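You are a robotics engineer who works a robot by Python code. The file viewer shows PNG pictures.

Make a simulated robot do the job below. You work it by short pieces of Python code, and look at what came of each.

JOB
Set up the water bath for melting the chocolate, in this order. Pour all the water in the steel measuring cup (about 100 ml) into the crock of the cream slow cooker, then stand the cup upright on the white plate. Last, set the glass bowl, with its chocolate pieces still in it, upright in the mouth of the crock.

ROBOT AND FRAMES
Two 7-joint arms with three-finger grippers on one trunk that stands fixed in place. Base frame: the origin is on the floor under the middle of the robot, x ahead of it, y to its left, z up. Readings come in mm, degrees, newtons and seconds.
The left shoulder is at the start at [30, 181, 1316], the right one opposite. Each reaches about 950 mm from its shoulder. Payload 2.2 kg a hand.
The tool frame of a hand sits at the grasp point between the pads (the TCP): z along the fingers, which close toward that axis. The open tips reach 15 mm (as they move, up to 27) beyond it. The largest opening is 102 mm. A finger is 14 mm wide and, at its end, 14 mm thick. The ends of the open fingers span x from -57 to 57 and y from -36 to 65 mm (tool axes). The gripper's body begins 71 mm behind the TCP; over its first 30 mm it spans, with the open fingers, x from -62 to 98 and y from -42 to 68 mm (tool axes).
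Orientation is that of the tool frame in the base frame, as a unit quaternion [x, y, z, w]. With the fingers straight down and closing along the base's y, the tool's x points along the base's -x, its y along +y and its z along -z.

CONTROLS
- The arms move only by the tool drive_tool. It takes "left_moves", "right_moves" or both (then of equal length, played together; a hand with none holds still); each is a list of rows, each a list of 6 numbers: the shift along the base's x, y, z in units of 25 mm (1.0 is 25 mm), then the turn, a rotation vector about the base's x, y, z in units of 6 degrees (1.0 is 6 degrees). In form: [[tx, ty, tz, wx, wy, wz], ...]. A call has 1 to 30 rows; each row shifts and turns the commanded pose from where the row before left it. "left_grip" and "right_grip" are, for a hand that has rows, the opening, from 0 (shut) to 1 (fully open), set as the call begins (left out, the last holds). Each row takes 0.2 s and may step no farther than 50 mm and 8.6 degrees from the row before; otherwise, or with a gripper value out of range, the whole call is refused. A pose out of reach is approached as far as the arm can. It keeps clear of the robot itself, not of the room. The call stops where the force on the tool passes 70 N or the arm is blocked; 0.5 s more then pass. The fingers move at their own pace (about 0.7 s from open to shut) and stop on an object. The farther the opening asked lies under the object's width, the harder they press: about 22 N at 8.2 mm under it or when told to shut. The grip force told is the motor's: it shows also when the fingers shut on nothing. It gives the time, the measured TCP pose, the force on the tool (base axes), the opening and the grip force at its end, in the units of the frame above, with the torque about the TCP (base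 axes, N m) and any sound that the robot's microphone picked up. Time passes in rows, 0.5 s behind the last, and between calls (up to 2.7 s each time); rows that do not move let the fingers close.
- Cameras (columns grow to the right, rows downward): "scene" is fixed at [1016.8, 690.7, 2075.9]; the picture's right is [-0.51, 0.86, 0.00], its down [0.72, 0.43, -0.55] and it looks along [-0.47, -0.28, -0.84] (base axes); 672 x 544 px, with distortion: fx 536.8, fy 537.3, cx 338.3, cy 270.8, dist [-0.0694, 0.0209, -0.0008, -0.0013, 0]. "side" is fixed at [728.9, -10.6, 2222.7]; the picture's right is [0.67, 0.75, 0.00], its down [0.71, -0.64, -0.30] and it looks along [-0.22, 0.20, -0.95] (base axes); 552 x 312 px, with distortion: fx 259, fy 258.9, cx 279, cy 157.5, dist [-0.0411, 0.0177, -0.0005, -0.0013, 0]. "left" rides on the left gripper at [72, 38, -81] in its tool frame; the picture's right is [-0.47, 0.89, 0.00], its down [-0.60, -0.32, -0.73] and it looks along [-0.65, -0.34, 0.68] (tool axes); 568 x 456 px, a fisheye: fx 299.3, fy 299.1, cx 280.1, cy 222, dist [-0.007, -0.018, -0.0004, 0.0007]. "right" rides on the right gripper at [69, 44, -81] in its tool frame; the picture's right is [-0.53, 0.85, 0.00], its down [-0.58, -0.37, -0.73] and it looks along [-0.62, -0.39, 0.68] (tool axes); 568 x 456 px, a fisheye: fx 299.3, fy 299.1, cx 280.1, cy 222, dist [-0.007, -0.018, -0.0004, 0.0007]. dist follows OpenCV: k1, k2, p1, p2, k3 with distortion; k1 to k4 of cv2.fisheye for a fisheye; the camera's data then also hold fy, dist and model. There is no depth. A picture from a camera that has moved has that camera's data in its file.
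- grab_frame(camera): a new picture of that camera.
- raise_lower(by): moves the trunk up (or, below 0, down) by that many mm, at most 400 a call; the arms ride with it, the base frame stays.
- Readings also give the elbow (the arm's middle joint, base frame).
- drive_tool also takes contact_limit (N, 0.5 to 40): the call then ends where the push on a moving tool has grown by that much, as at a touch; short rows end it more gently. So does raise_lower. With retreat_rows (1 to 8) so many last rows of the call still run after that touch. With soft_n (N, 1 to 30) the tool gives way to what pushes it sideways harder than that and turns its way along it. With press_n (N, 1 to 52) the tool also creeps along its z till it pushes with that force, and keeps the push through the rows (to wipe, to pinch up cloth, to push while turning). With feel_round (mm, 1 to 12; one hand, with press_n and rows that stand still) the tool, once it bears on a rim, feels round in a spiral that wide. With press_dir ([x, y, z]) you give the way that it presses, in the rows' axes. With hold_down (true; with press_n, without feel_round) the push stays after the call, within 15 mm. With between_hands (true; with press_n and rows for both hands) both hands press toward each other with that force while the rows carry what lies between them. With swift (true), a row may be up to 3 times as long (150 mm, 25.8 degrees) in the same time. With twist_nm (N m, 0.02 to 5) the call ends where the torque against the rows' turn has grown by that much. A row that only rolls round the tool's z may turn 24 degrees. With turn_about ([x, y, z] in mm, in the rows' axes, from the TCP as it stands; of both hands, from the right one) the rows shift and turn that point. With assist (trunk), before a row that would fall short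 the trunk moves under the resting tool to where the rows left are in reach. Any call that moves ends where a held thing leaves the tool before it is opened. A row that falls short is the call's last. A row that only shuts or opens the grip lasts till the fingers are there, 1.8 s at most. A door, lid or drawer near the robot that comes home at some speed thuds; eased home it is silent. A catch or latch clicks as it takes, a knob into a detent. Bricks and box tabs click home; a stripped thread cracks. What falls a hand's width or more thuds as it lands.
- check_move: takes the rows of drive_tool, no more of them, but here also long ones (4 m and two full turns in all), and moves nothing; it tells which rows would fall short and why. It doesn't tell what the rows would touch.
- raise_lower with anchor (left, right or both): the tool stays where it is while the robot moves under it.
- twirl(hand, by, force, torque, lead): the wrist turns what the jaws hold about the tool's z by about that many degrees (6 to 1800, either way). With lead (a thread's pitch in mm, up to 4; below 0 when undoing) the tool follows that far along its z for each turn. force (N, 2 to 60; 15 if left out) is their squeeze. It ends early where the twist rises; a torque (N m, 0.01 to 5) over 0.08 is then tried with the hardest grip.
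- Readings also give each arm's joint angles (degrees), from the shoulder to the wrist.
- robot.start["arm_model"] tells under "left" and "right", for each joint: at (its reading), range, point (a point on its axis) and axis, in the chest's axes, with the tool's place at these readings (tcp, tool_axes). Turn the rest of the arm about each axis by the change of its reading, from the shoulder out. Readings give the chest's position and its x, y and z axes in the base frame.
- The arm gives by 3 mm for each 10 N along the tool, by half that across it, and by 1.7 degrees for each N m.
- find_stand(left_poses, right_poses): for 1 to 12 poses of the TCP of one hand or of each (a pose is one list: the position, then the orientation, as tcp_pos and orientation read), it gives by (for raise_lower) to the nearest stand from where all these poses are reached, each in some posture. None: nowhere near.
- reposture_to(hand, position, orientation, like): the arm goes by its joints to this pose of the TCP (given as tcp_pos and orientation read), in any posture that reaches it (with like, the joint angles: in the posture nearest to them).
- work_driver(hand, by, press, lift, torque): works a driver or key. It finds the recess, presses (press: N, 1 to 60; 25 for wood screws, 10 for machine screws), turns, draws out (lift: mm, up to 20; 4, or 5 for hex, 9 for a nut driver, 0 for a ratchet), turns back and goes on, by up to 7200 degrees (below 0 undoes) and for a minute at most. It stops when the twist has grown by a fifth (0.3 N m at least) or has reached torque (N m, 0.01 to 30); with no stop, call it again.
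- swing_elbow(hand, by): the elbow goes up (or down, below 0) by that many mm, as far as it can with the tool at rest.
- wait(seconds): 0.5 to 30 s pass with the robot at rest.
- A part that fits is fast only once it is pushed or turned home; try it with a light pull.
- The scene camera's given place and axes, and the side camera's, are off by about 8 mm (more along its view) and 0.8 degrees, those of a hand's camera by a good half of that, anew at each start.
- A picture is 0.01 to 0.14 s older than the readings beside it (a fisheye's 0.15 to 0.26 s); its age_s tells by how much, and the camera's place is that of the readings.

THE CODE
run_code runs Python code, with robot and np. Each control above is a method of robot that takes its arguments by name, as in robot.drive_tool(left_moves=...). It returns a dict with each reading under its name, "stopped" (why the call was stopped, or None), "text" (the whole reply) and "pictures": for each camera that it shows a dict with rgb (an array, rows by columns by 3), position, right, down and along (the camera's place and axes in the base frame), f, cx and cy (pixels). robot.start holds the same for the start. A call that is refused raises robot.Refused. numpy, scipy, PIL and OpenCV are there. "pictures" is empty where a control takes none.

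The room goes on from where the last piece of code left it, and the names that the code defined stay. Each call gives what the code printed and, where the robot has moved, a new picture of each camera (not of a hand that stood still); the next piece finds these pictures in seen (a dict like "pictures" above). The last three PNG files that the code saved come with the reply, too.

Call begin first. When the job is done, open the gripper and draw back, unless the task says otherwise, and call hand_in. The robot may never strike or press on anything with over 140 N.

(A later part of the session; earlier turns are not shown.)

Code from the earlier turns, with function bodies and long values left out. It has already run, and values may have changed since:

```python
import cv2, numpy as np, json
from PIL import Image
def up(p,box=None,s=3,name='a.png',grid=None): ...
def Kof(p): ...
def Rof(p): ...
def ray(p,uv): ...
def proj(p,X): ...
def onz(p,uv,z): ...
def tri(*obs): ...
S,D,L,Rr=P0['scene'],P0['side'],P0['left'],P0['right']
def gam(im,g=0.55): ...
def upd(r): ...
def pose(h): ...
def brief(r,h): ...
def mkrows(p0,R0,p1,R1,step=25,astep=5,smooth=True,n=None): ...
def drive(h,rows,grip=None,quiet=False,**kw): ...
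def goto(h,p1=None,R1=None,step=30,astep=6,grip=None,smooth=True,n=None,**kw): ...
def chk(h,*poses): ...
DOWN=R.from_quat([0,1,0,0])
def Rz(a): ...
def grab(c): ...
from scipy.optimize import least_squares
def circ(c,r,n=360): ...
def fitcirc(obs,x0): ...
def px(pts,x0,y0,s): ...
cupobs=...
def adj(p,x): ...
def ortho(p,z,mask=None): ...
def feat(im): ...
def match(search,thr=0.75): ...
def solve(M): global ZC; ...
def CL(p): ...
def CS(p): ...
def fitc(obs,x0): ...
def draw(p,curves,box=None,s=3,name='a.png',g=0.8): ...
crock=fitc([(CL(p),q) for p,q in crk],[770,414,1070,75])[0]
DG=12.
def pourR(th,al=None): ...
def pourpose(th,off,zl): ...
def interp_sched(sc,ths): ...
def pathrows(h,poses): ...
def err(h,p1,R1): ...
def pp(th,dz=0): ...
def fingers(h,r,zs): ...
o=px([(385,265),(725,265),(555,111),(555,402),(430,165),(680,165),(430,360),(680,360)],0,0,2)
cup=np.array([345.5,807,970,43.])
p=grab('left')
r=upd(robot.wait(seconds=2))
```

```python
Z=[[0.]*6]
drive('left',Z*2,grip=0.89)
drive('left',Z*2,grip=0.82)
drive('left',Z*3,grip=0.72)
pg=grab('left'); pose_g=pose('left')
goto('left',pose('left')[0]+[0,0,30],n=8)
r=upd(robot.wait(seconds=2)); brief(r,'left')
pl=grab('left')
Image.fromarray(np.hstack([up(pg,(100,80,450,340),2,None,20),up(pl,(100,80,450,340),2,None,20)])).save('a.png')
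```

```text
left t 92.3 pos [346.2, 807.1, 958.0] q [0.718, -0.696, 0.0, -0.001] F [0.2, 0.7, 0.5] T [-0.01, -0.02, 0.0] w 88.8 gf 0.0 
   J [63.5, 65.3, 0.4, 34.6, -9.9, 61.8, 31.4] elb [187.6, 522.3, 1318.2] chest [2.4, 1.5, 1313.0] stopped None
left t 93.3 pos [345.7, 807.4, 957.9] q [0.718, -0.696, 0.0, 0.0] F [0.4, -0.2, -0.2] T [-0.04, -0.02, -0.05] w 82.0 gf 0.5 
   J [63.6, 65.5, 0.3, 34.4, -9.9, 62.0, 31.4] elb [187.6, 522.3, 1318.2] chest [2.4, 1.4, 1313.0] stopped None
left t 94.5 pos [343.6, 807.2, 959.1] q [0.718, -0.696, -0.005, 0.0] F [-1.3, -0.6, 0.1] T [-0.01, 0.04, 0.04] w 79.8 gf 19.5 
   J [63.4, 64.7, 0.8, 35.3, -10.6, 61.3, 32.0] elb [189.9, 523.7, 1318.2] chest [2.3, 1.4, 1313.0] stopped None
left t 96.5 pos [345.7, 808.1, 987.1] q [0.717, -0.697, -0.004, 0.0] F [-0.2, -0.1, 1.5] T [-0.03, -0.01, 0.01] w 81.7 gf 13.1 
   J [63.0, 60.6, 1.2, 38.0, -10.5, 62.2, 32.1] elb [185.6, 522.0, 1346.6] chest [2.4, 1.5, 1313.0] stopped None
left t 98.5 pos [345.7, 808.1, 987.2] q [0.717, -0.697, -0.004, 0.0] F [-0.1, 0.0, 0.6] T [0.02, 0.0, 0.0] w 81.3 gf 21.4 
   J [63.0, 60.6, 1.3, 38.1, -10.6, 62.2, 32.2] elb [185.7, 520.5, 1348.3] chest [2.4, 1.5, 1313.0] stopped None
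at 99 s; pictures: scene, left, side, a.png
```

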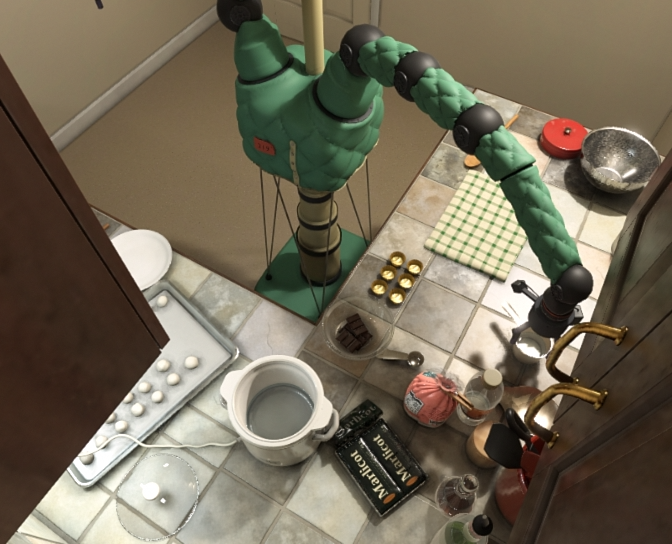

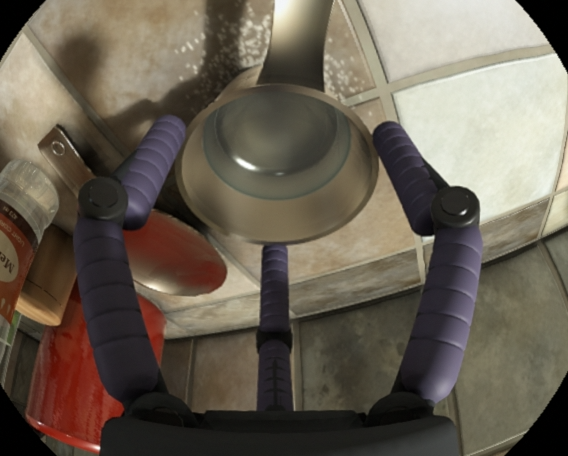

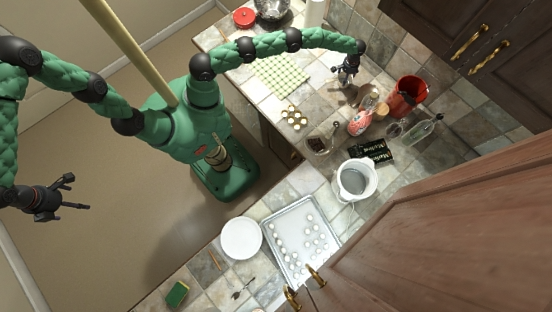

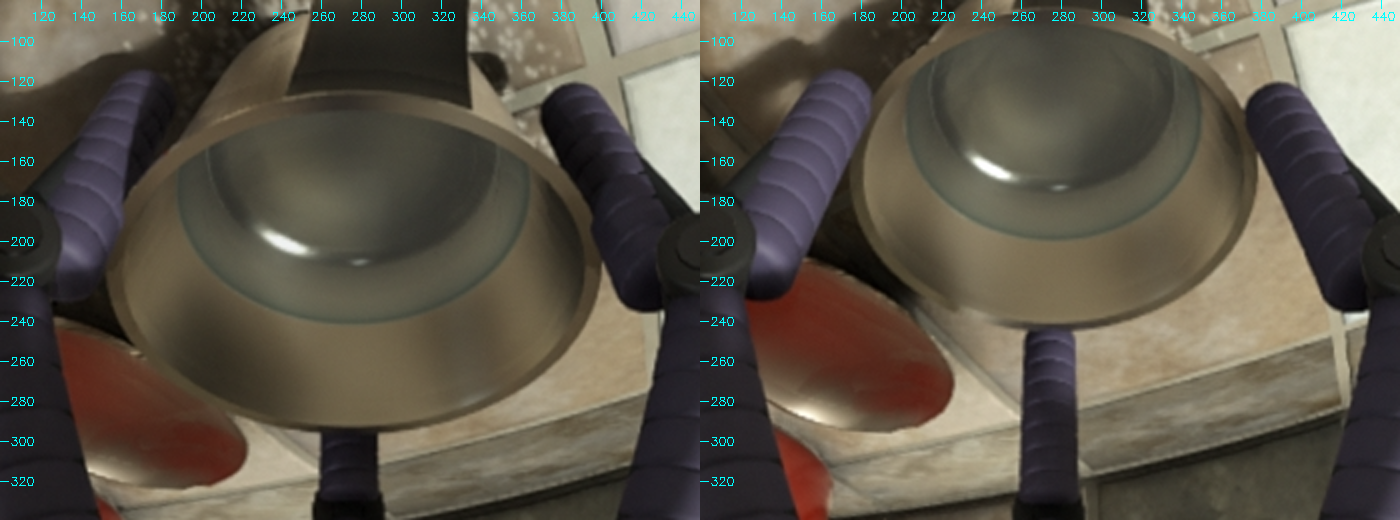

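```python
o=px([(850-700,175),(1257-700,170),(1055-700,6),(1055-700,328)],100,80,2)
p=CL(pl)
def fitfixed(p,pts,r,x0):
    def f(x):
        U=proj(p,circ(x,r,720)); out=[]
        for q in pts:
            d=np.linalg.norm(U-q,axis=1); i=d.argmin(); t=U[(i+1)%720]-U[i-1]; t/=np.linalg.norm(t)
            out.append(t[0]*(q[1]-U[i,1])-t[1]*(q[0]-U[i,0]))
        return out
    s=least_squares(f,x0,diff_step=1e-4); return s.x,np.abs(s.fun).max()
print('now',fitfixed(p,o,43,cup[:3]))
print('closed',fitfixed(CL(pg),px([(105,265),(601,265),(355,90),(355,431)],100,80,2),43,cup[:3]))
up(gam(pg['rgb'],0.6),(60,70,500,400),3,'a.png',20)
up(gam(pl['rgb'],0.6),(60,70,500,400),3,'b.png',20)
Image.fromarray(np.hstack([up(S,(480,270,580,390),6,None),up(seen['scene'],(480,270,580,390),6,None)])).save('c.png')
print(r['text'])
```

```text
now (array([343.47 , 806.194, 971.004]), np.float64(0.17176601806461983))
closed (array([342.046, 803.723, 970.706]), np.float64(0.07031035671981249))
t: 98.5
left_tcp_pos: [345.7, 808.1, 987.2]
left_orientation: [0.717, -0.697, -0.004, 0.0]
left_contact_force: [-0.1, 0.0, 0.6]
left_mean force: [0.07, 0.52, 0.06]
left_wrist_torque: [0.02, 0.0, 0.0]
left_gripper_width: 81.3
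left_gripper_force: 21.4
left_joint angles: [63.0, 60.6, 1.3, 38.1, -10.6, 62.2, 32.2]
left_elbow: [185.7, 520.5, 1348.3]
right_tcp_pos: [197.4, -479.2, 1366.1]
right_orientation: [0.423, 0.906, 0.003, -0.001]
right_contact_force: [0.7, -0.7, 0.9]
right_mean force: [-0.01, 0.01, -0.31]
right_wrist_torque: [0.01, -0.03, -0.03]
right_gripper_width: 99.5
right_gripper_force: 0.2
right_joint angles: [48.6, -25.7, 9.1, 111.4, -13.5, 70.5, 4.3]
right_elbow: [-37.5, -235.9, 1678.4]
trunk travel left (down, up): [-400.0, 140.0]
chest position: [2.4, 1.5, 1313.0]
chest axes: [[1.0, 0.0, -0.0016], [0.0, 1.0, -0.0015], [0.0016, 0.0015, 1.0]]
at 99 s; pictures: a.png, b.png, c.png
```

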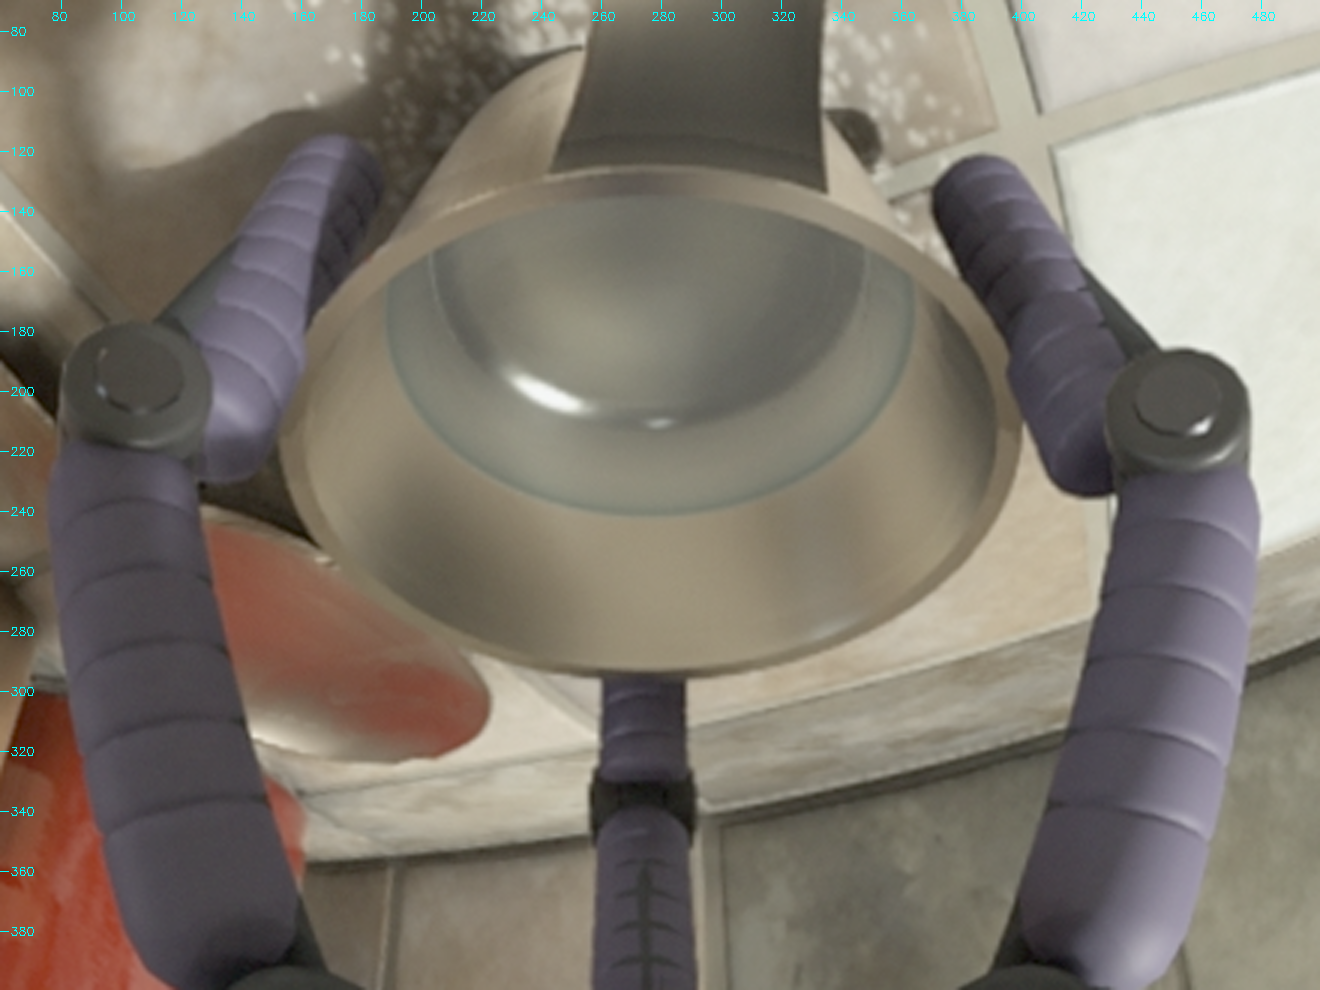

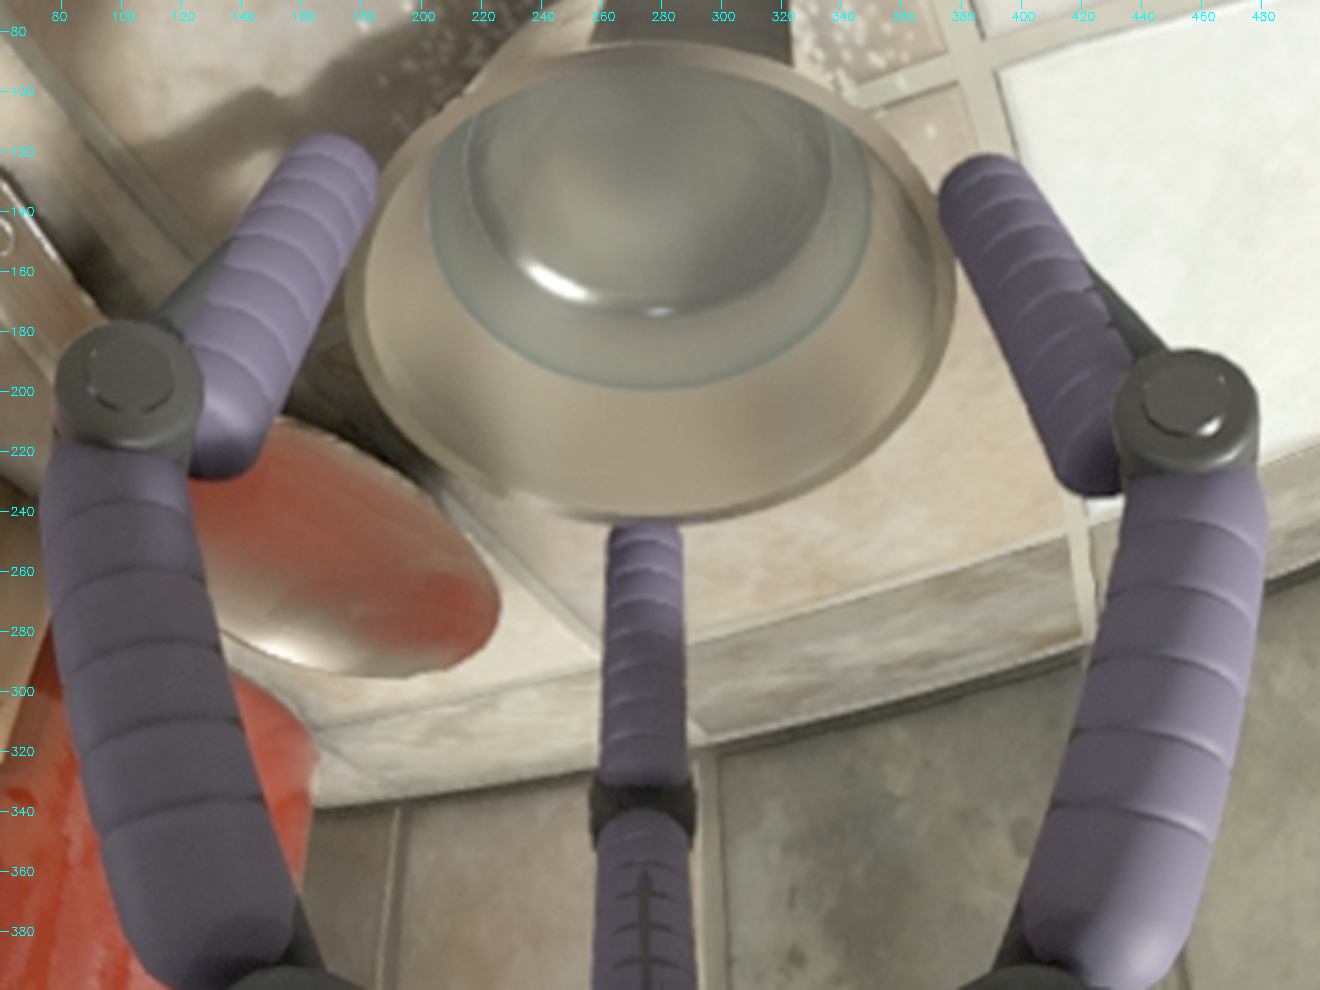

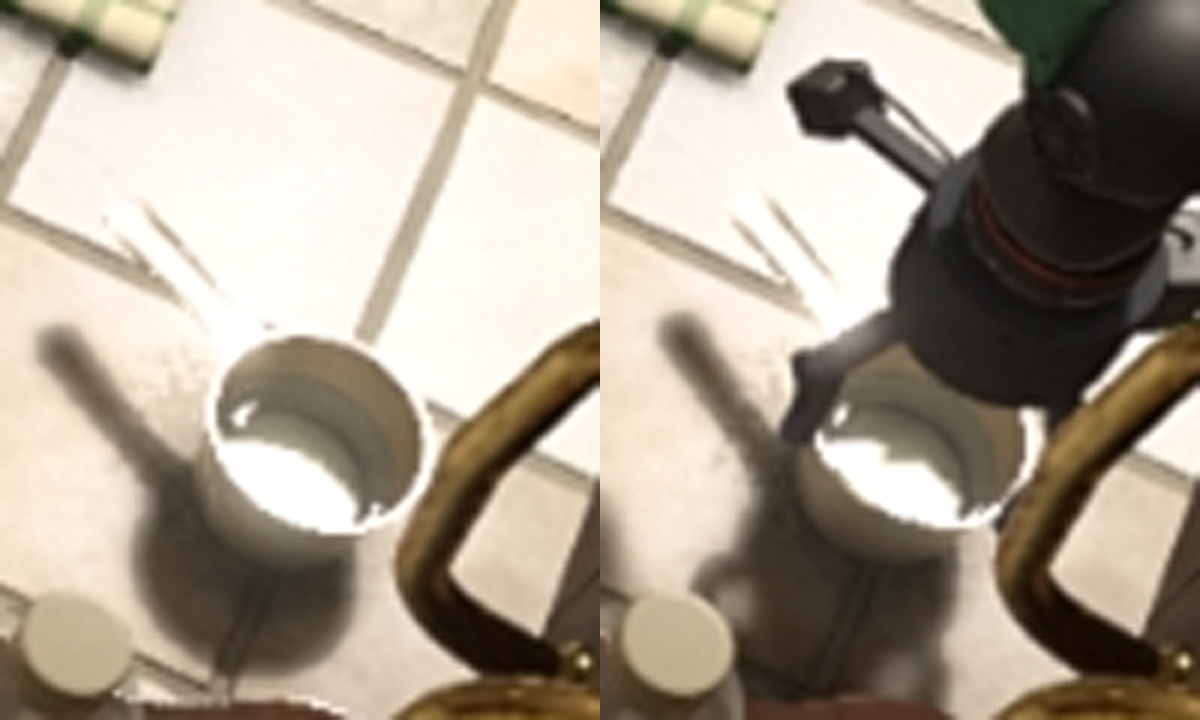

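```python
def short(r,h='left'):
    print('t',r['t'],'pos',r[h+'_tcp_pos'],'F',r[h+'_contact_force'],'mean',r.get(h+'_mean force'),'T',r[h+'_wrist_torque'],'w',r[h+'_gripper_width'],'gf',r[h+'_gripper_force'],r['stopped'] or '')
for i in range(3): short(drive('left',Z,quiet=True))
short(drive('left',Z*3,grip=1.0,quiet=True))
p=grab('left')
short(goto('left',[344,805.5,958],Rz(89)*DOWN,step=8,contact_limit=3,quiet=True))
short(upd(robot.wait(seconds=2)))
p1=grab('left')
for g in (0.88,0.84,0.80,0.76):
    short(drive('left',Z*4,grip=g,quiet=True))
p2=grab('left')
short(drive('left',[[0,0,.08,0,0,0]]*3+Z*4,quiet=True))
short(upd(robot.wait(seconds=1)))
p3=grab('left')
Image.fromarray(np.vstack([np.hstack([up(a,(100,60,450,340),2,None,20) for a in b]) for b in ((p,p1),(p2,p3))])).save('a.png')
```

```text
t 98.8 pos [345.7, 808.1, 987.2] F [-0.5, 1.8, 0.4] mean [-0.13, 1.39, 0.13] T [0.02, 0.0, 0.0] w 81.3 gf 21.7 
t 99.1 pos [345.7, 808.1, 987.2] F [0.0, 1.2, 1.6] mean [-0.57, 0.53, 0.57] T [0.02, -0.03, 0.0] w 81.3 gf 21.8 
t 99.4 pos [345.7, 808.1, 987.2] F [-0.4, 1.2, 0.3] mean [-0.34, 0.76, 0.35] T [0.01, 0.0, 0.02] w 81.3 gf 21.9 
t 100.8 pos [345.3, 807.0, 988.3] F [-0.5, -0.3, -1.1] mean [0.0, 0.17, 0.07] T [-0.02, 0.0, 0.01] w 100.0 gf 0.1 
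t 102.6 pos [343.7, 805.5, 957.5] F [-0.2, 0.0, 0.5] mean None T [0.0, 0.0, 0.01] w 100.0 gf 0.1 
t 104.6 pos [343.8, 805.4, 957.6] F [-0.2, 0.0, 0.0] mean [-0.05, -0.08, -0.11] T [-0.01, 0.04, 0.01] w 100.0 gf 0.0 
t 105.9 pos [343.9, 805.4, 957.1] F [0.7, -0.8, -0.1] mean [-0.01, 0.03, 0.26] T [-0.01, -0.01, -0.01] w 88.3 gf 0.0 
t 107.1 pos [343.9, 805.3, 957.0] F [0.3, -0.2, -0.1] mean [0.08, 0.38, 0.16] T [0.01, -0.01, 0.0] w 84.2 gf 0.1 
t 108.3 pos [343.6, 805.7, 957.2] F [0.8, 0.5, 1.3] mean [0.39, -0.09, 0.8] T [-0.07, -0.03, 0.01] w 80.8 gf 2.2 
t 109.7 pos [343.5, 805.7, 957.3] F [-1.6, -0.9, 0.4] mean [0.15, -0.48, 1.1] T [0.0, -0.05, 0.0] w 80.0 gf 12.6 
t 111.2 pos [343.6, 806.9, 961.9] F [0.4, 0.6, -2.2] mean [0.11, 0.06, -1.41] T [0.0, 0.02, -0.02] w 80.0 gf 12.4 
t 112.2 pos [343.6, 806.9, 961.9] F [-0.3, 0.5, -1.3] mean [0.22, -0.17, -1.83] T [0.02, -0.01, 0.0] w 80.0 gf 12.6
at 112 s; pictures: scene, left, side, a.png
```

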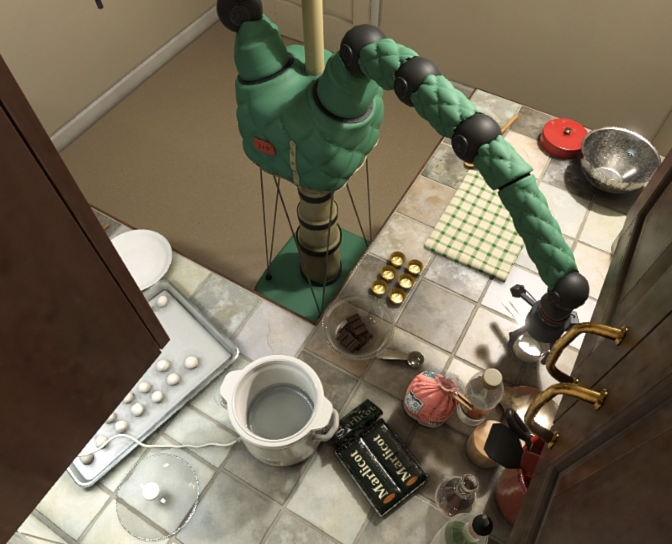

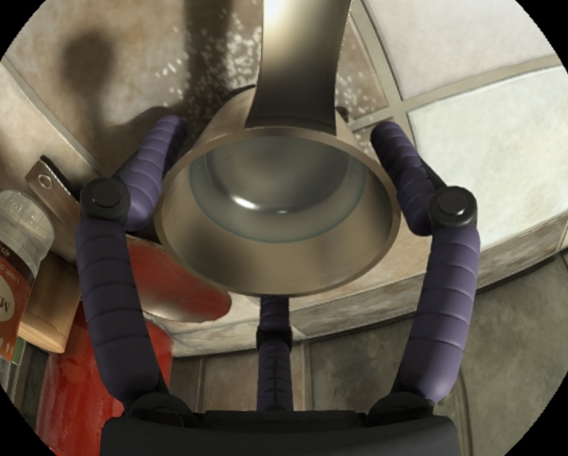

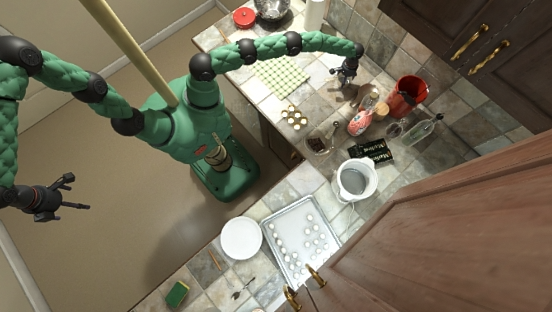

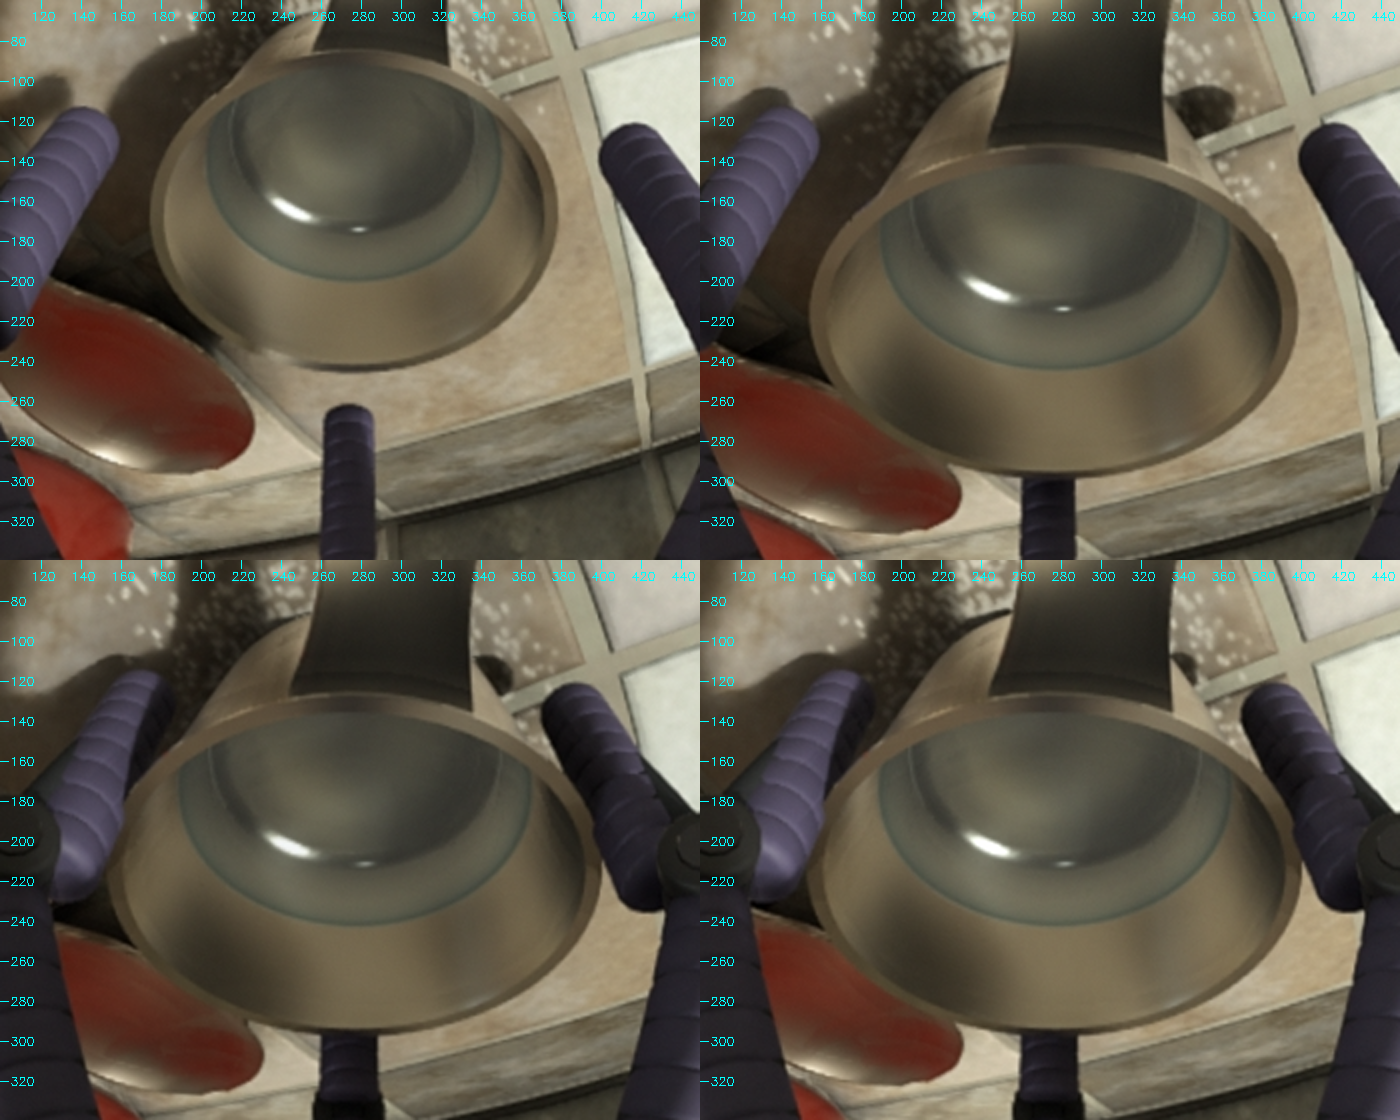

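```python
def flow(a,b,boxes=((150,170,200,260),(240,115,340,145),(230,270,320,305),(360,170,410,260))):
    out=[]
    for x0,y0,x1,y1 in boxes:
        A=cv2.cvtColor(a['rgb'],cv2.COLOR_RGB2GRAY).astype(np.float32); B=cv2.cvtColor(b['rgb'],cv2.COLOR_RGB2GRAY).astype(np.float32)
        c=cv2.matchTemplate(B[y0-20:y1+20,x0-20:x1+20],A[y0:y1,x0:x1],cv2.TM_CCOEFF_NORMED); _,m,_,(u,v)=cv2.minMaxLoc(c); out.append((u-20,v-20,round(m,2)))
    return out
short(upd(robot.wait(seconds=5))); q1=grab('left'); print(flow(p3,q1))
short(goto('left',pose('left')[0]+[0,0,8],n=3,quiet=True)); q2=grab('left'); print(flow(p3,q2))
short(upd(robot.wait(seconds=2)))
short(goto('left',pose('left')[0]+[0,0,-7],n=3,quiet=True)); q3=grab('left'); print(flow(p3,q3))
short(upd(robot.wait(seconds=2)))
Image.fromarray(np.vstack([np.hstack([up(a,(100,60,450,340),2,None,20) for a in b]) for b in ((p3,q1),(q2,q3))])).save('a.png')
```

```text
t 117.2 pos [343.7, 806.9, 961.9] F [0.1, 0.1, -1.4] mean [0.0, 0.03, -1.79] T [0.0, 0.05, -0.02] w 80.0 gf 12.0 
[(0, 0, 1.0), (0, 0, 1.0), (0, 0, 1.0), (0, 0, 1.0)]
t 118.6 pos [344.0, 807.4, 971.2] F [0.8, -0.4, -2.2] mean None T [0.0, -0.01, 0.01] w 80.0 gf 12.2 
[(0, -1, 0.9), (0, 0, 1.0), (0, 0, 0.92), (0, 0, 0.99)]
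t 120.6 pos [343.9, 807.5, 971.3] F [0.1, 0.1, -2.2] mean [0.05, 0.15, -1.86] T [0.01, 0.04, 0.0] w 80.0 gf 12.3 
t 121.8 pos [344.3, 805.0, 964.3] F [0.0, -0.1, -1.1] mean None T [0.0, 0.01, -0.02] w 80.0 gf 12.0 
[(0, -1, 0.96), (0, 0, 1.0), (1, 0, 0.98), (0, 0, 1.0)]
t 123.8 pos [344.2, 805.2, 964.3] F [1.1, 0.2, -1.7] mean [0.23, -0.05, -1.89] T [-0.01, 0.01, 0.0] w 80.0 gf 12.3
at 124 s; pictures: scene, side, a.png
```

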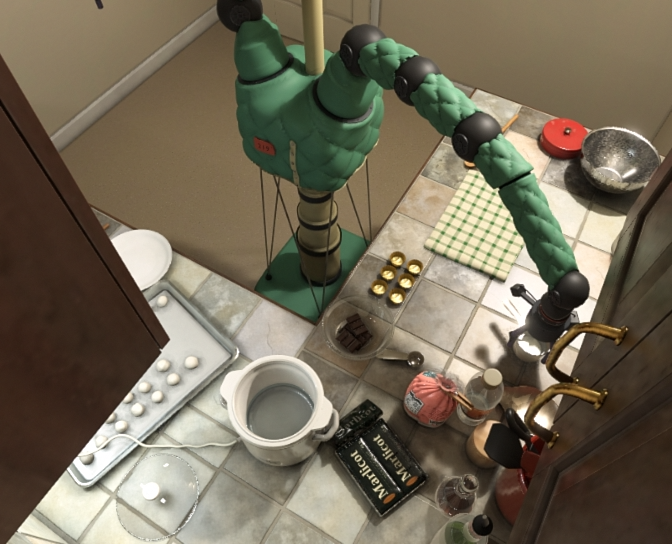

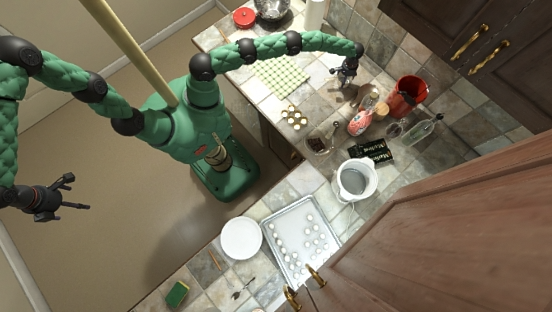

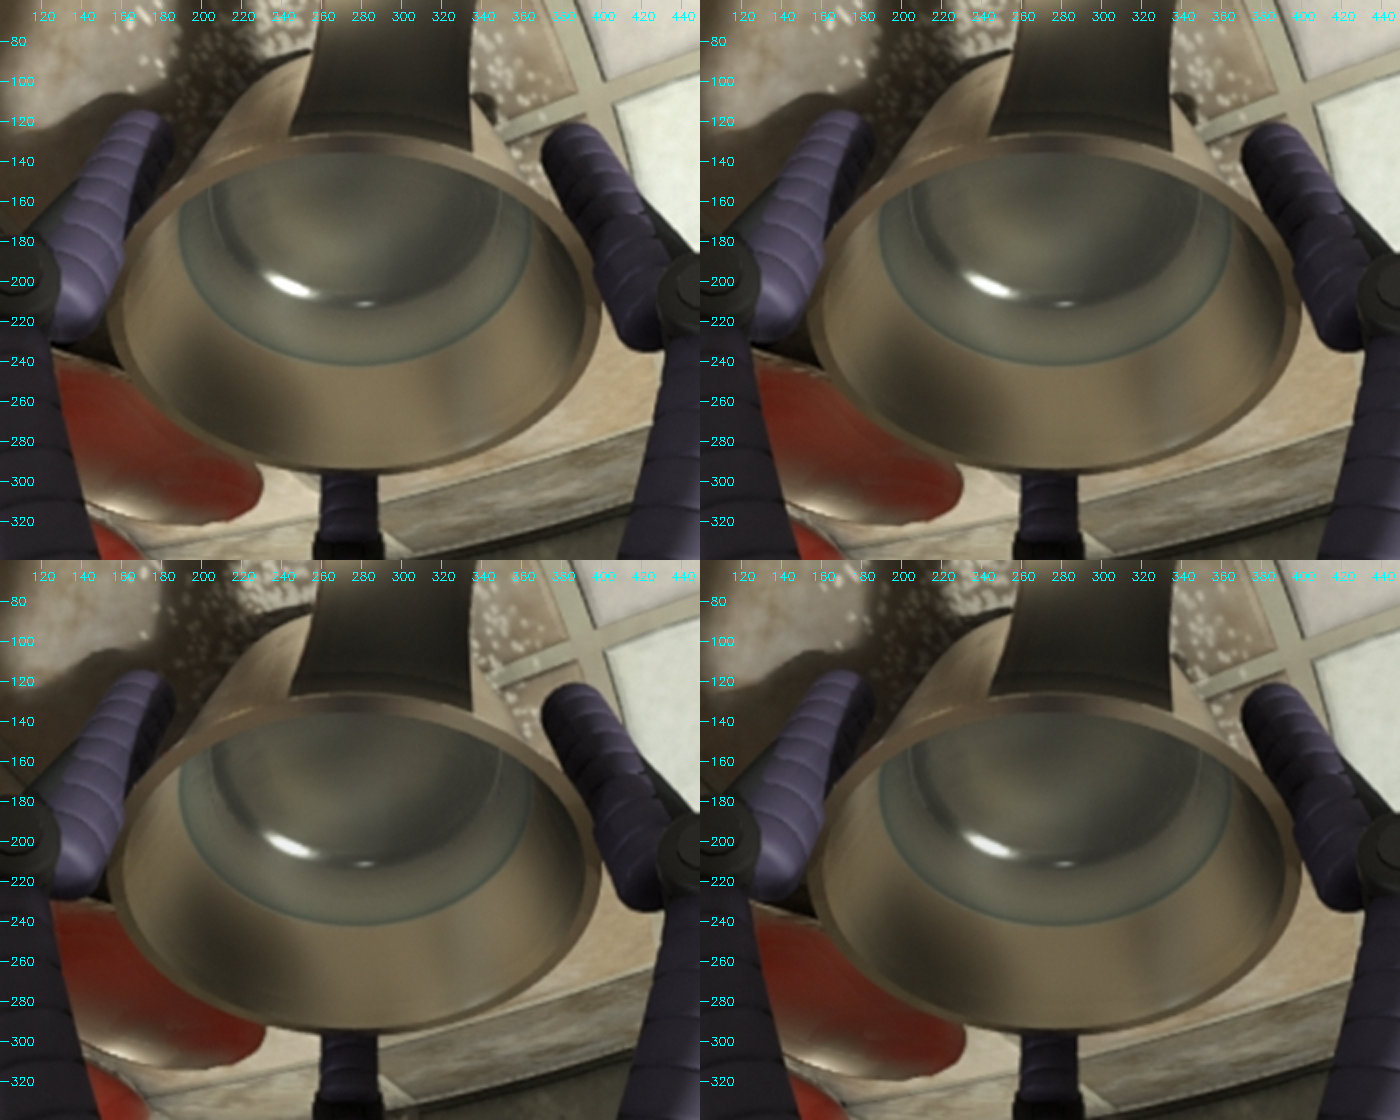

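```python
short(goto('left',pose('left')[0]+[0,0,-4],n=3,quiet=True))
short(drive('left',Z*8,grip=0.70,quiet=True))
short(upd(robot.wait(seconds=3))); q1=grab('left'); print(flow(p3,q1))
short(drive('left',[[0,0,.1,0,0,0]]*3+[[0,.2,0,0,0,.3],[0,-.2,0,0,0,-.3]]*2+Z*3,quiet=True)); q2=grab('left'); print(flow(p3,q2))
short(upd(robot.wait(seconds=3))); q3=grab('left'); print(flow(p3,q3))
```

```text
t 124.9 pos [344.9, 806.3, 959.7] F [-0.5, -0.6, -1.6] mean None T [0.03, 0.02, 0.01] w 80.0 gf 12.0 
t 126.6 pos [344.9, 806.4, 960.0] F [0.0, 0.4, -0.7] mean [0.21, -0.23, -1.7] T [-0.03, 0.01, 0.02] w 79.4 gf 21.2 
t 129.6 pos [344.9, 806.4, 960.0] F [-0.3, -1.1, -1.8] mean [-0.01, -0.13, -1.74] T [0.0, -0.02, 0.0] w 79.4 gf 21.2 
[(0, 0, 0.98), (0, 0, 1.0), (0, 0, 0.99), (0, 0, 1.0)]
t 131.7 pos [345.0, 806.1, 969.0] F [-0.6, -0.1, -1.6] mean [-0.22, 0.01, -1.86] T [0.0, 0.03, 0.03] w 79.4 gf 21.1 
[(0, -1, 0.92), (0, 0, 1.0), (0, 0, 0.96), (0, 0, 1.0)]
t 134.7 pos [345.0, 806.1, 969.0] F [-0.6, -1.2, -1.0] mean [-0.03, -0.06, -1.92] T [-0.01, -0.01, 0.01] w 79.4 gf 21.6 
[(0, -1, 0.92), (0, 0, 1.0), (0, 0, 0.96), (0, 0, 1.0)]
at 135 s; pictures: scene, left, side
```

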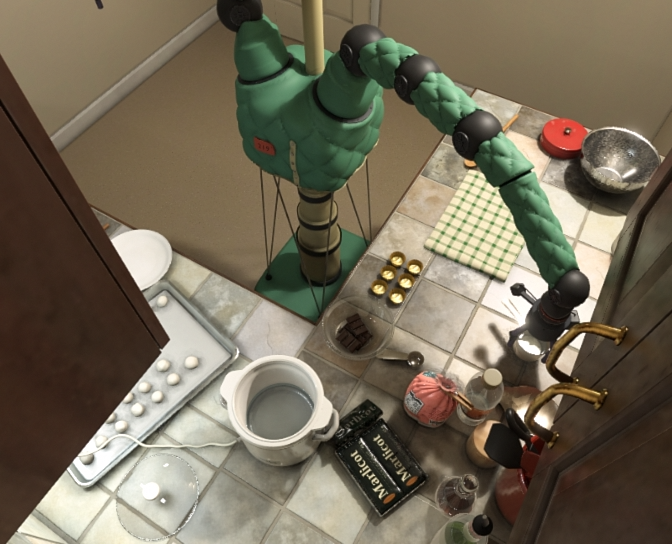

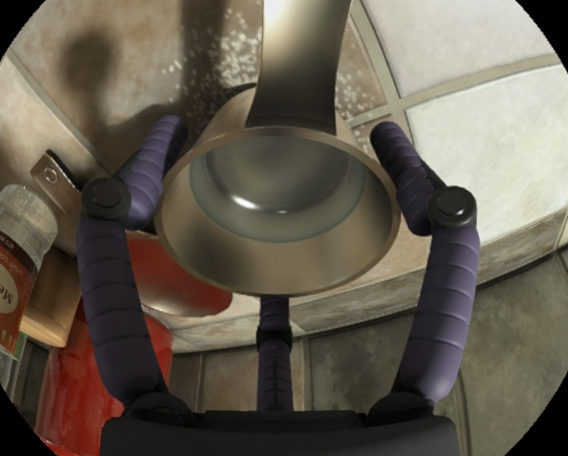

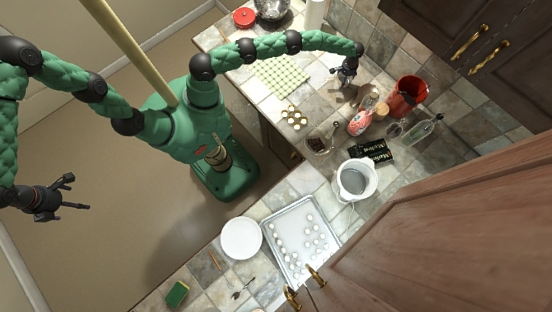

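```python
def held():
    q=grab('left'); f=flow(p3,q); print('   flow',f); return max(abs(f[1][0]),abs(f[1][1]))<=2
for dz,n in ((15,6),(25,8),(50,10)):
    short(goto('left',pose('left')[0]+[0,-dz*0.3,dz],n=n,quiet=True))
    short(upd(robot.wait(seconds=1)))
    if not held(): break
```

```text
t 136.3 pos [345.9, 801.0, 984.0] F [-0.3, 0.2, -2.1] mean None T [-0.01, 0.0, -0.01] w 79.4 gf 21.1 
t 137.3 pos [344.0, 801.0, 984.2] F [-0.4, -0.3, -1.4] mean [0.02, -0.04, -1.81] T [0.03, 0.0, -0.01] w 79.4 gf 21.3 
   flow [(0, -1, 0.86), (0, 0, 0.99), (1, 0, 0.89), (0, 0, 0.98)]
t 139.2 pos [343.7, 794.4, 1007.4] F [-0.8, -0.1, -2.0] mean None T [-0.01, -0.01, 0.0] w 79.4 gf 21.8 
t 140.2 pos [344.0, 794.6, 1007.7] F [0.4, -0.3, -1.8] mean [-0.05, 0.25, -1.44] T [0.01, 0.01, 0.02] w 79.4 gf 21.4 
   flow [(0, -1, 0.7), (0, 0, 0.98), (0, 0, 0.88), (0, 0, 0.86)]
t 142.7 pos [344.4, 780.4, 1057.9] F [-0.2, -0.4, -1.6] mean None T [0.03, 0.02, -0.01] w 79.4 gf 21.4 
t 143.7 pos [344.4, 780.4, 1058.0] F [-0.4, 0.3, -2.2] mean [0.14, -0.01, -1.75] T [-0.03, -0.01, 0.02] w 79.4 gf 21.0 
   flow [(5, -18, 0.35), (0, 0, 0.98), (-1, -1, 0.61), (-2, -5, 0.68)]
at 144 s; pictures: scene, left, side
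```

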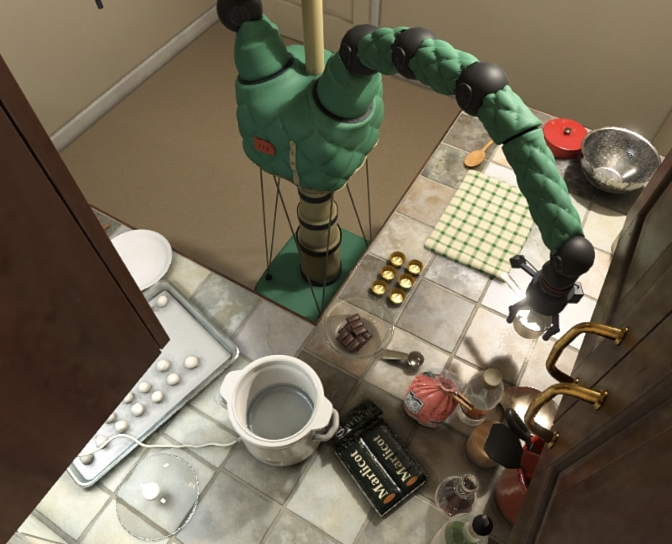

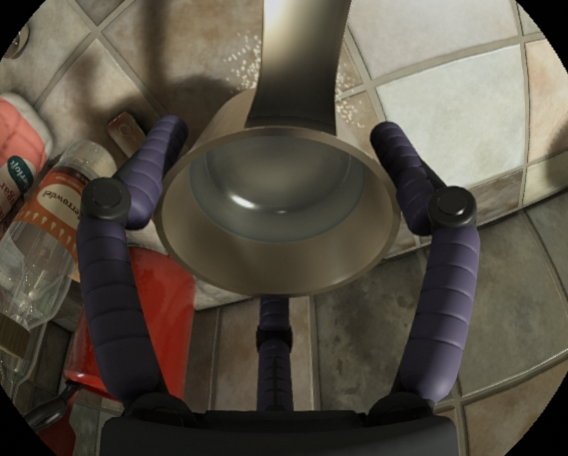

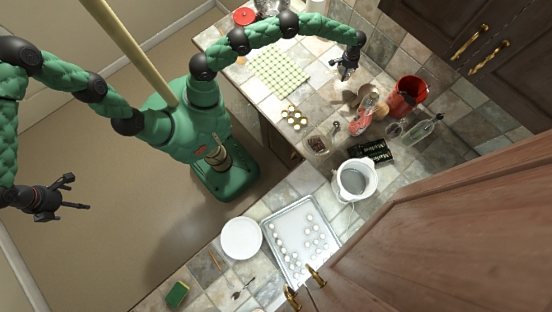

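```python
for P,yaw in (([350,560,1130],50),([460,320,1160],5)):
    short(goto('left',P,Rz(yaw)*DOWN,n=28,quiet=True)); held()
short(goto('left',*pp(0),n=28,quiet=True)); held()
r=upd(robot.wait(seconds=3)); short(r); brief(r,'left')
B4={c:grab(c) for c in ('scene','side','left')}
draw(CL(B4['left']),[circ(crock,crock[3],90)],None,2,'a.png')
```

```text
t 149.5 pos [349.4, 557.1, 1130.1] F [-0.1, -0.2, -1.5] mean None T [-0.01, 0.02, 0.0] w 79.4 gf 21.5 
   flow [(-9, -2, 0.69), (0, -1, 0.91), (1, -1, 0.6), (-20, -7, 0.7)]
t 156.2 pos [459.1, 321.5, 1161.3] F [-0.5, -0.9, -1.4] mean None T [-0.02, -0.04, 0.03] w 79.4 gf 21.3 
   flow [(-2, -20, 0.26), (0, -18, 0.59), (0, 0, 0.77), (0, 1, 0.71)]
t 162.1 pos [687.1, 295.2, 1156.6] F [-0.4, -0.5, -2.0] mean None T [0.02, 0.02, -0.03] w 79.4 gf 21.3 
   flow [(-3, -20, 0.21), (-1, 0, 0.82), (1, 0, 0.75), (-4, -7, 0.61)]
t 165.1 pos [687.2, 295.5, 1156.5] F [0.5, 0.0, -2.4] mean [0.01, 0.0, -1.78] T [0.01, 0.0, 0.03] w 79.4 gf 21.2 
left t 165.1 pos [687.2, 295.5, 1156.5] q [0.344, 0.939, -0.001, -0.001] F [0.5, 0.0, -2.4] T [0.01, 0.0, 0.03] w 79.4 gf 21.2 
   J [7.1, 49.9, 6.9, 53.3, -21.3, 68.7, -39.7] elb [347.1, 285.2, 1481.0] chest [4.3, -0.3, 1313.2] stopped None
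at 165 s; pictures: scene, left, side, a.png
```

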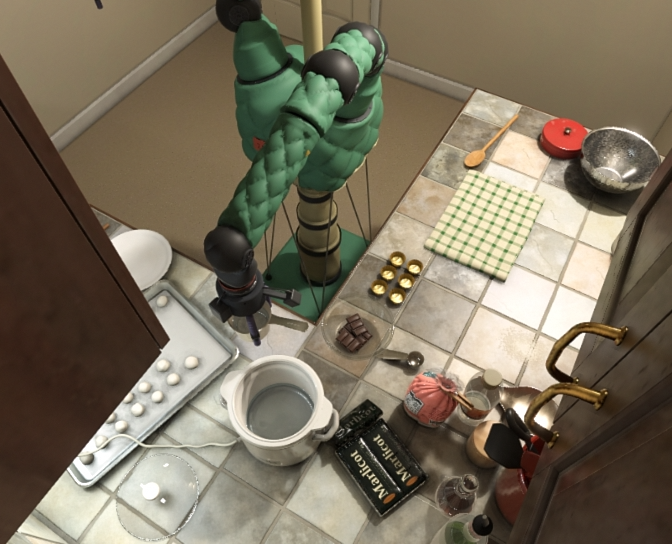

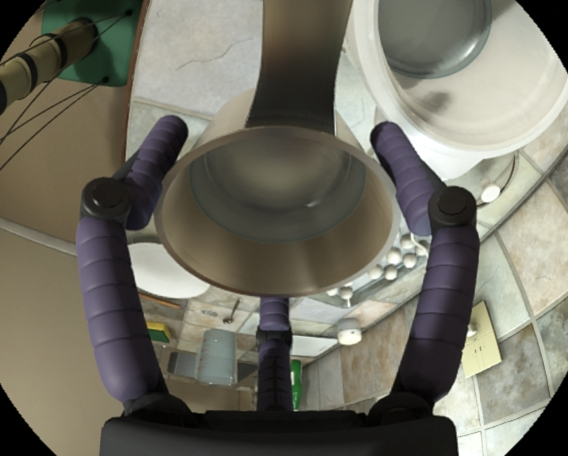

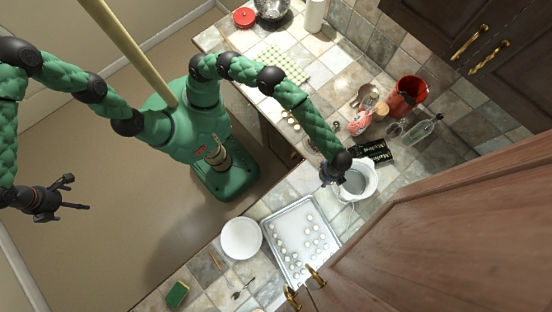

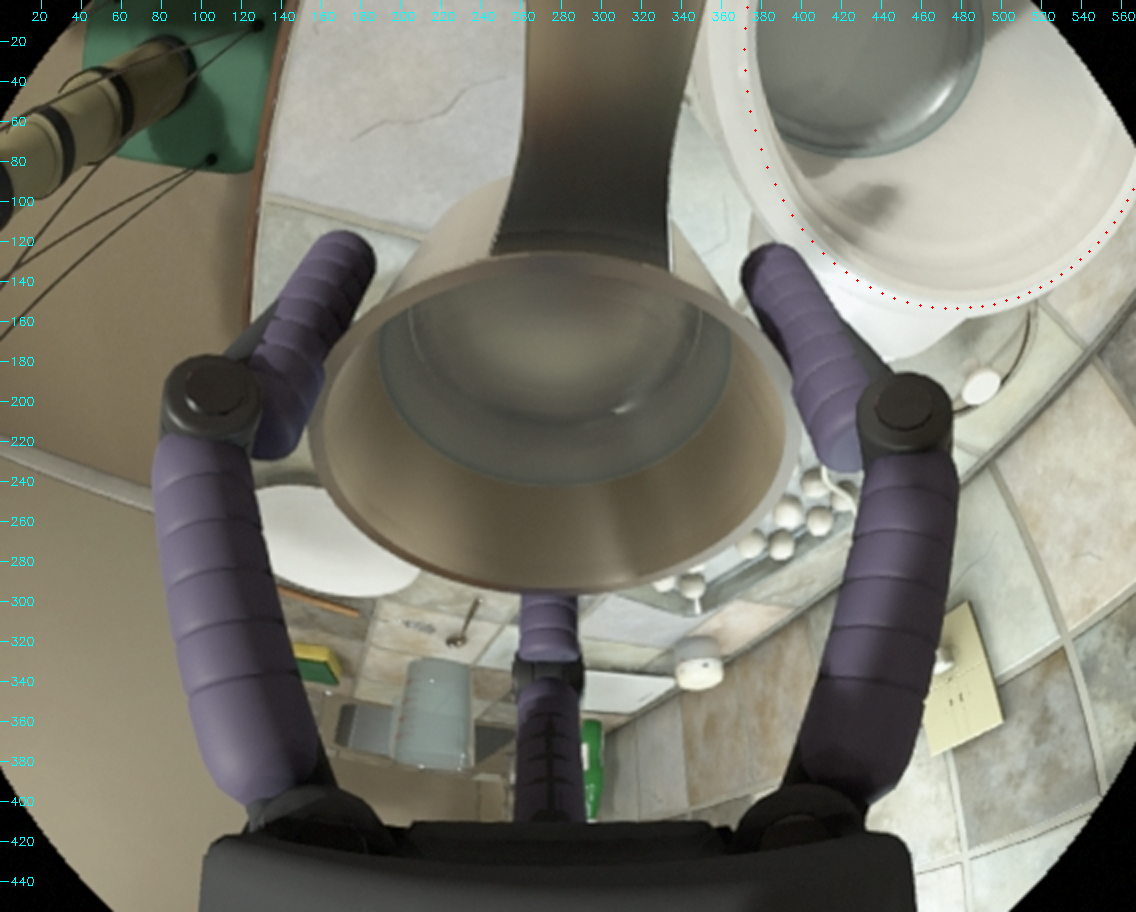

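```python
def sm(a,b,n):
    s=np.linspace(0,1,n+1)[1:]; return a+(b-a)*(3*s**2-2*s**3)
r=drive('left',pathrows('left',[pp(t) for t in sm(0,18,22)]),quiet=True); short(r); print(err('left',*pp(18)))
r=drive('left',pathrows('left',[pp(t) for t in sm(18,26,16)]),quiet=True); short(r); print(err('left',*pp(26)))
r=upd(robot.wait(seconds=1.5)); short(r); brief(r,'left')
p0,R0=pose('left'); print('lip',p0+R0.apply([0,-43,-DG]))
```

```text
t 170.1 pos [762.3, 385.2, 1161.7] F [0.2, 0.1, -0.5] mean None T [0.0, 0.01, 0.02] w 79.4 gf 21.2 
(array([-0.1, -1.1,  0.7]), array([-0.1,  0.1,  0.1]))
t 173.4 pos [786.9, 417.0, 1157.6] F [-0.3, -0.6, -2.0] mean None T [-0.03, 0.02, 0.02] w 79.4 gf 21.0 
(array([-0.3,  1.1, -0.4]), array([-0.3, -0.1, -0.4]))
t 175.0 pos [787.1, 417.1, 1157.6] F [0.0, -0.6, -1.8] mean [-0.14, -0.13, -1.69] T [0.02, 0.03, 0.0] w 79.4 gf 21.7 
left t 175.0 pos [787.1, 417.1, 1157.6] q [0.336, 0.915, 0.209, 0.079] F [0.0, -0.6, -1.8] T [0.02, 0.03, 0.0] w 79.4 gf 21.7 
   J [10.9, 63.4, 1.7, 35.4, -40.4, 58.3, -39.1] elb [376.4, 289.3, 1411.5] chest [4.5, -0.1, 1313.2] stopped None
lip [ 758.661  383.613 1149.674]
at 175 s; pictures: scene, left, side
```

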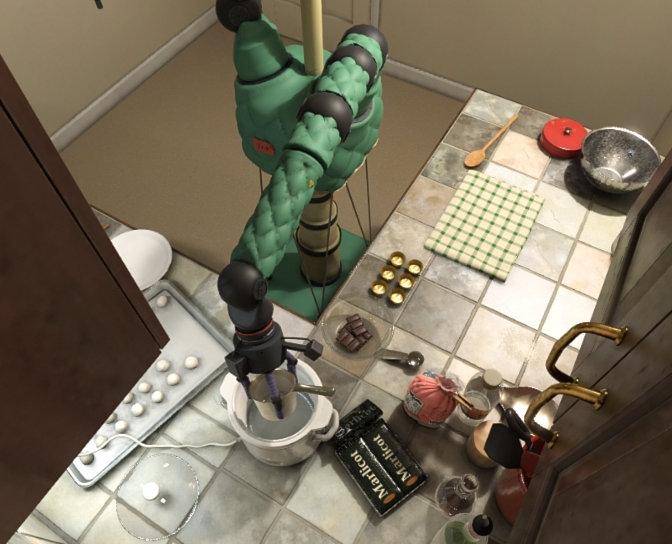

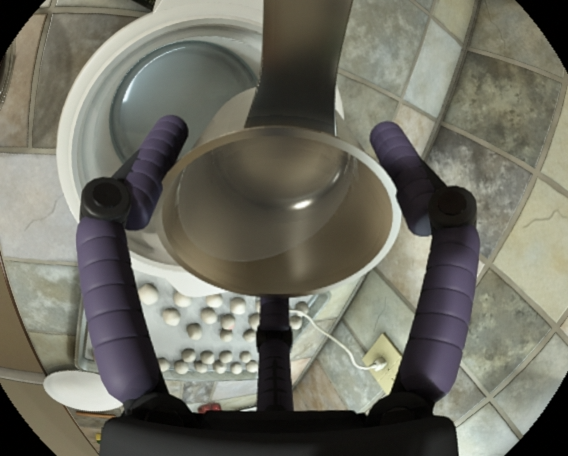

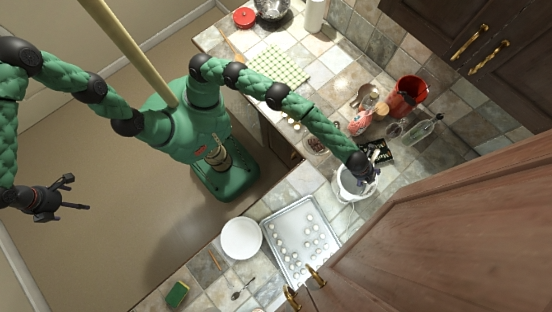

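```python
r=drive('left',pathrows('left',[pp(t) for t in sm(26,34,14)]),quiet=True); short(r); print(err('left',*pp(34)))
a1=grab('left')
r=drive('left',pathrows('left',[pp(t) for t in np.linspace(34,55,19)[1:]]),quiet=True); short(r); print(err('left',*pp(55)))
a2=r['pictures'].get('left') or grab('left')
Image.fromarray(np.hstack([up(gam(a['rgb'],.7),(0,0,450,400),1.6,None) for a in (a1,a2)])).save('a.png')
```

```text
t 178.3 pos [801.1, 430.5, 1156.3] F [-0.6, 0.5, -1.7] mean None T [-0.03, 0.05, -0.03] w 79.4 gf 21.5 
(array([ 0.6, -1.3,  0.2]), array([ 0.3, -0.3,  0.2]))
t 182.5 pos [803.8, 437.6, 1151.4] F [-0.6, -0.4, -1.5] mean None T [-0.05, 0.0, -0.01] w 79.4 gf 21.1 
(array([-1.4,  0.3,  0. ]), array([ 0.1,  0.1, -0.2]))
at 183 s; pictures: scene, left, side, a.png
```

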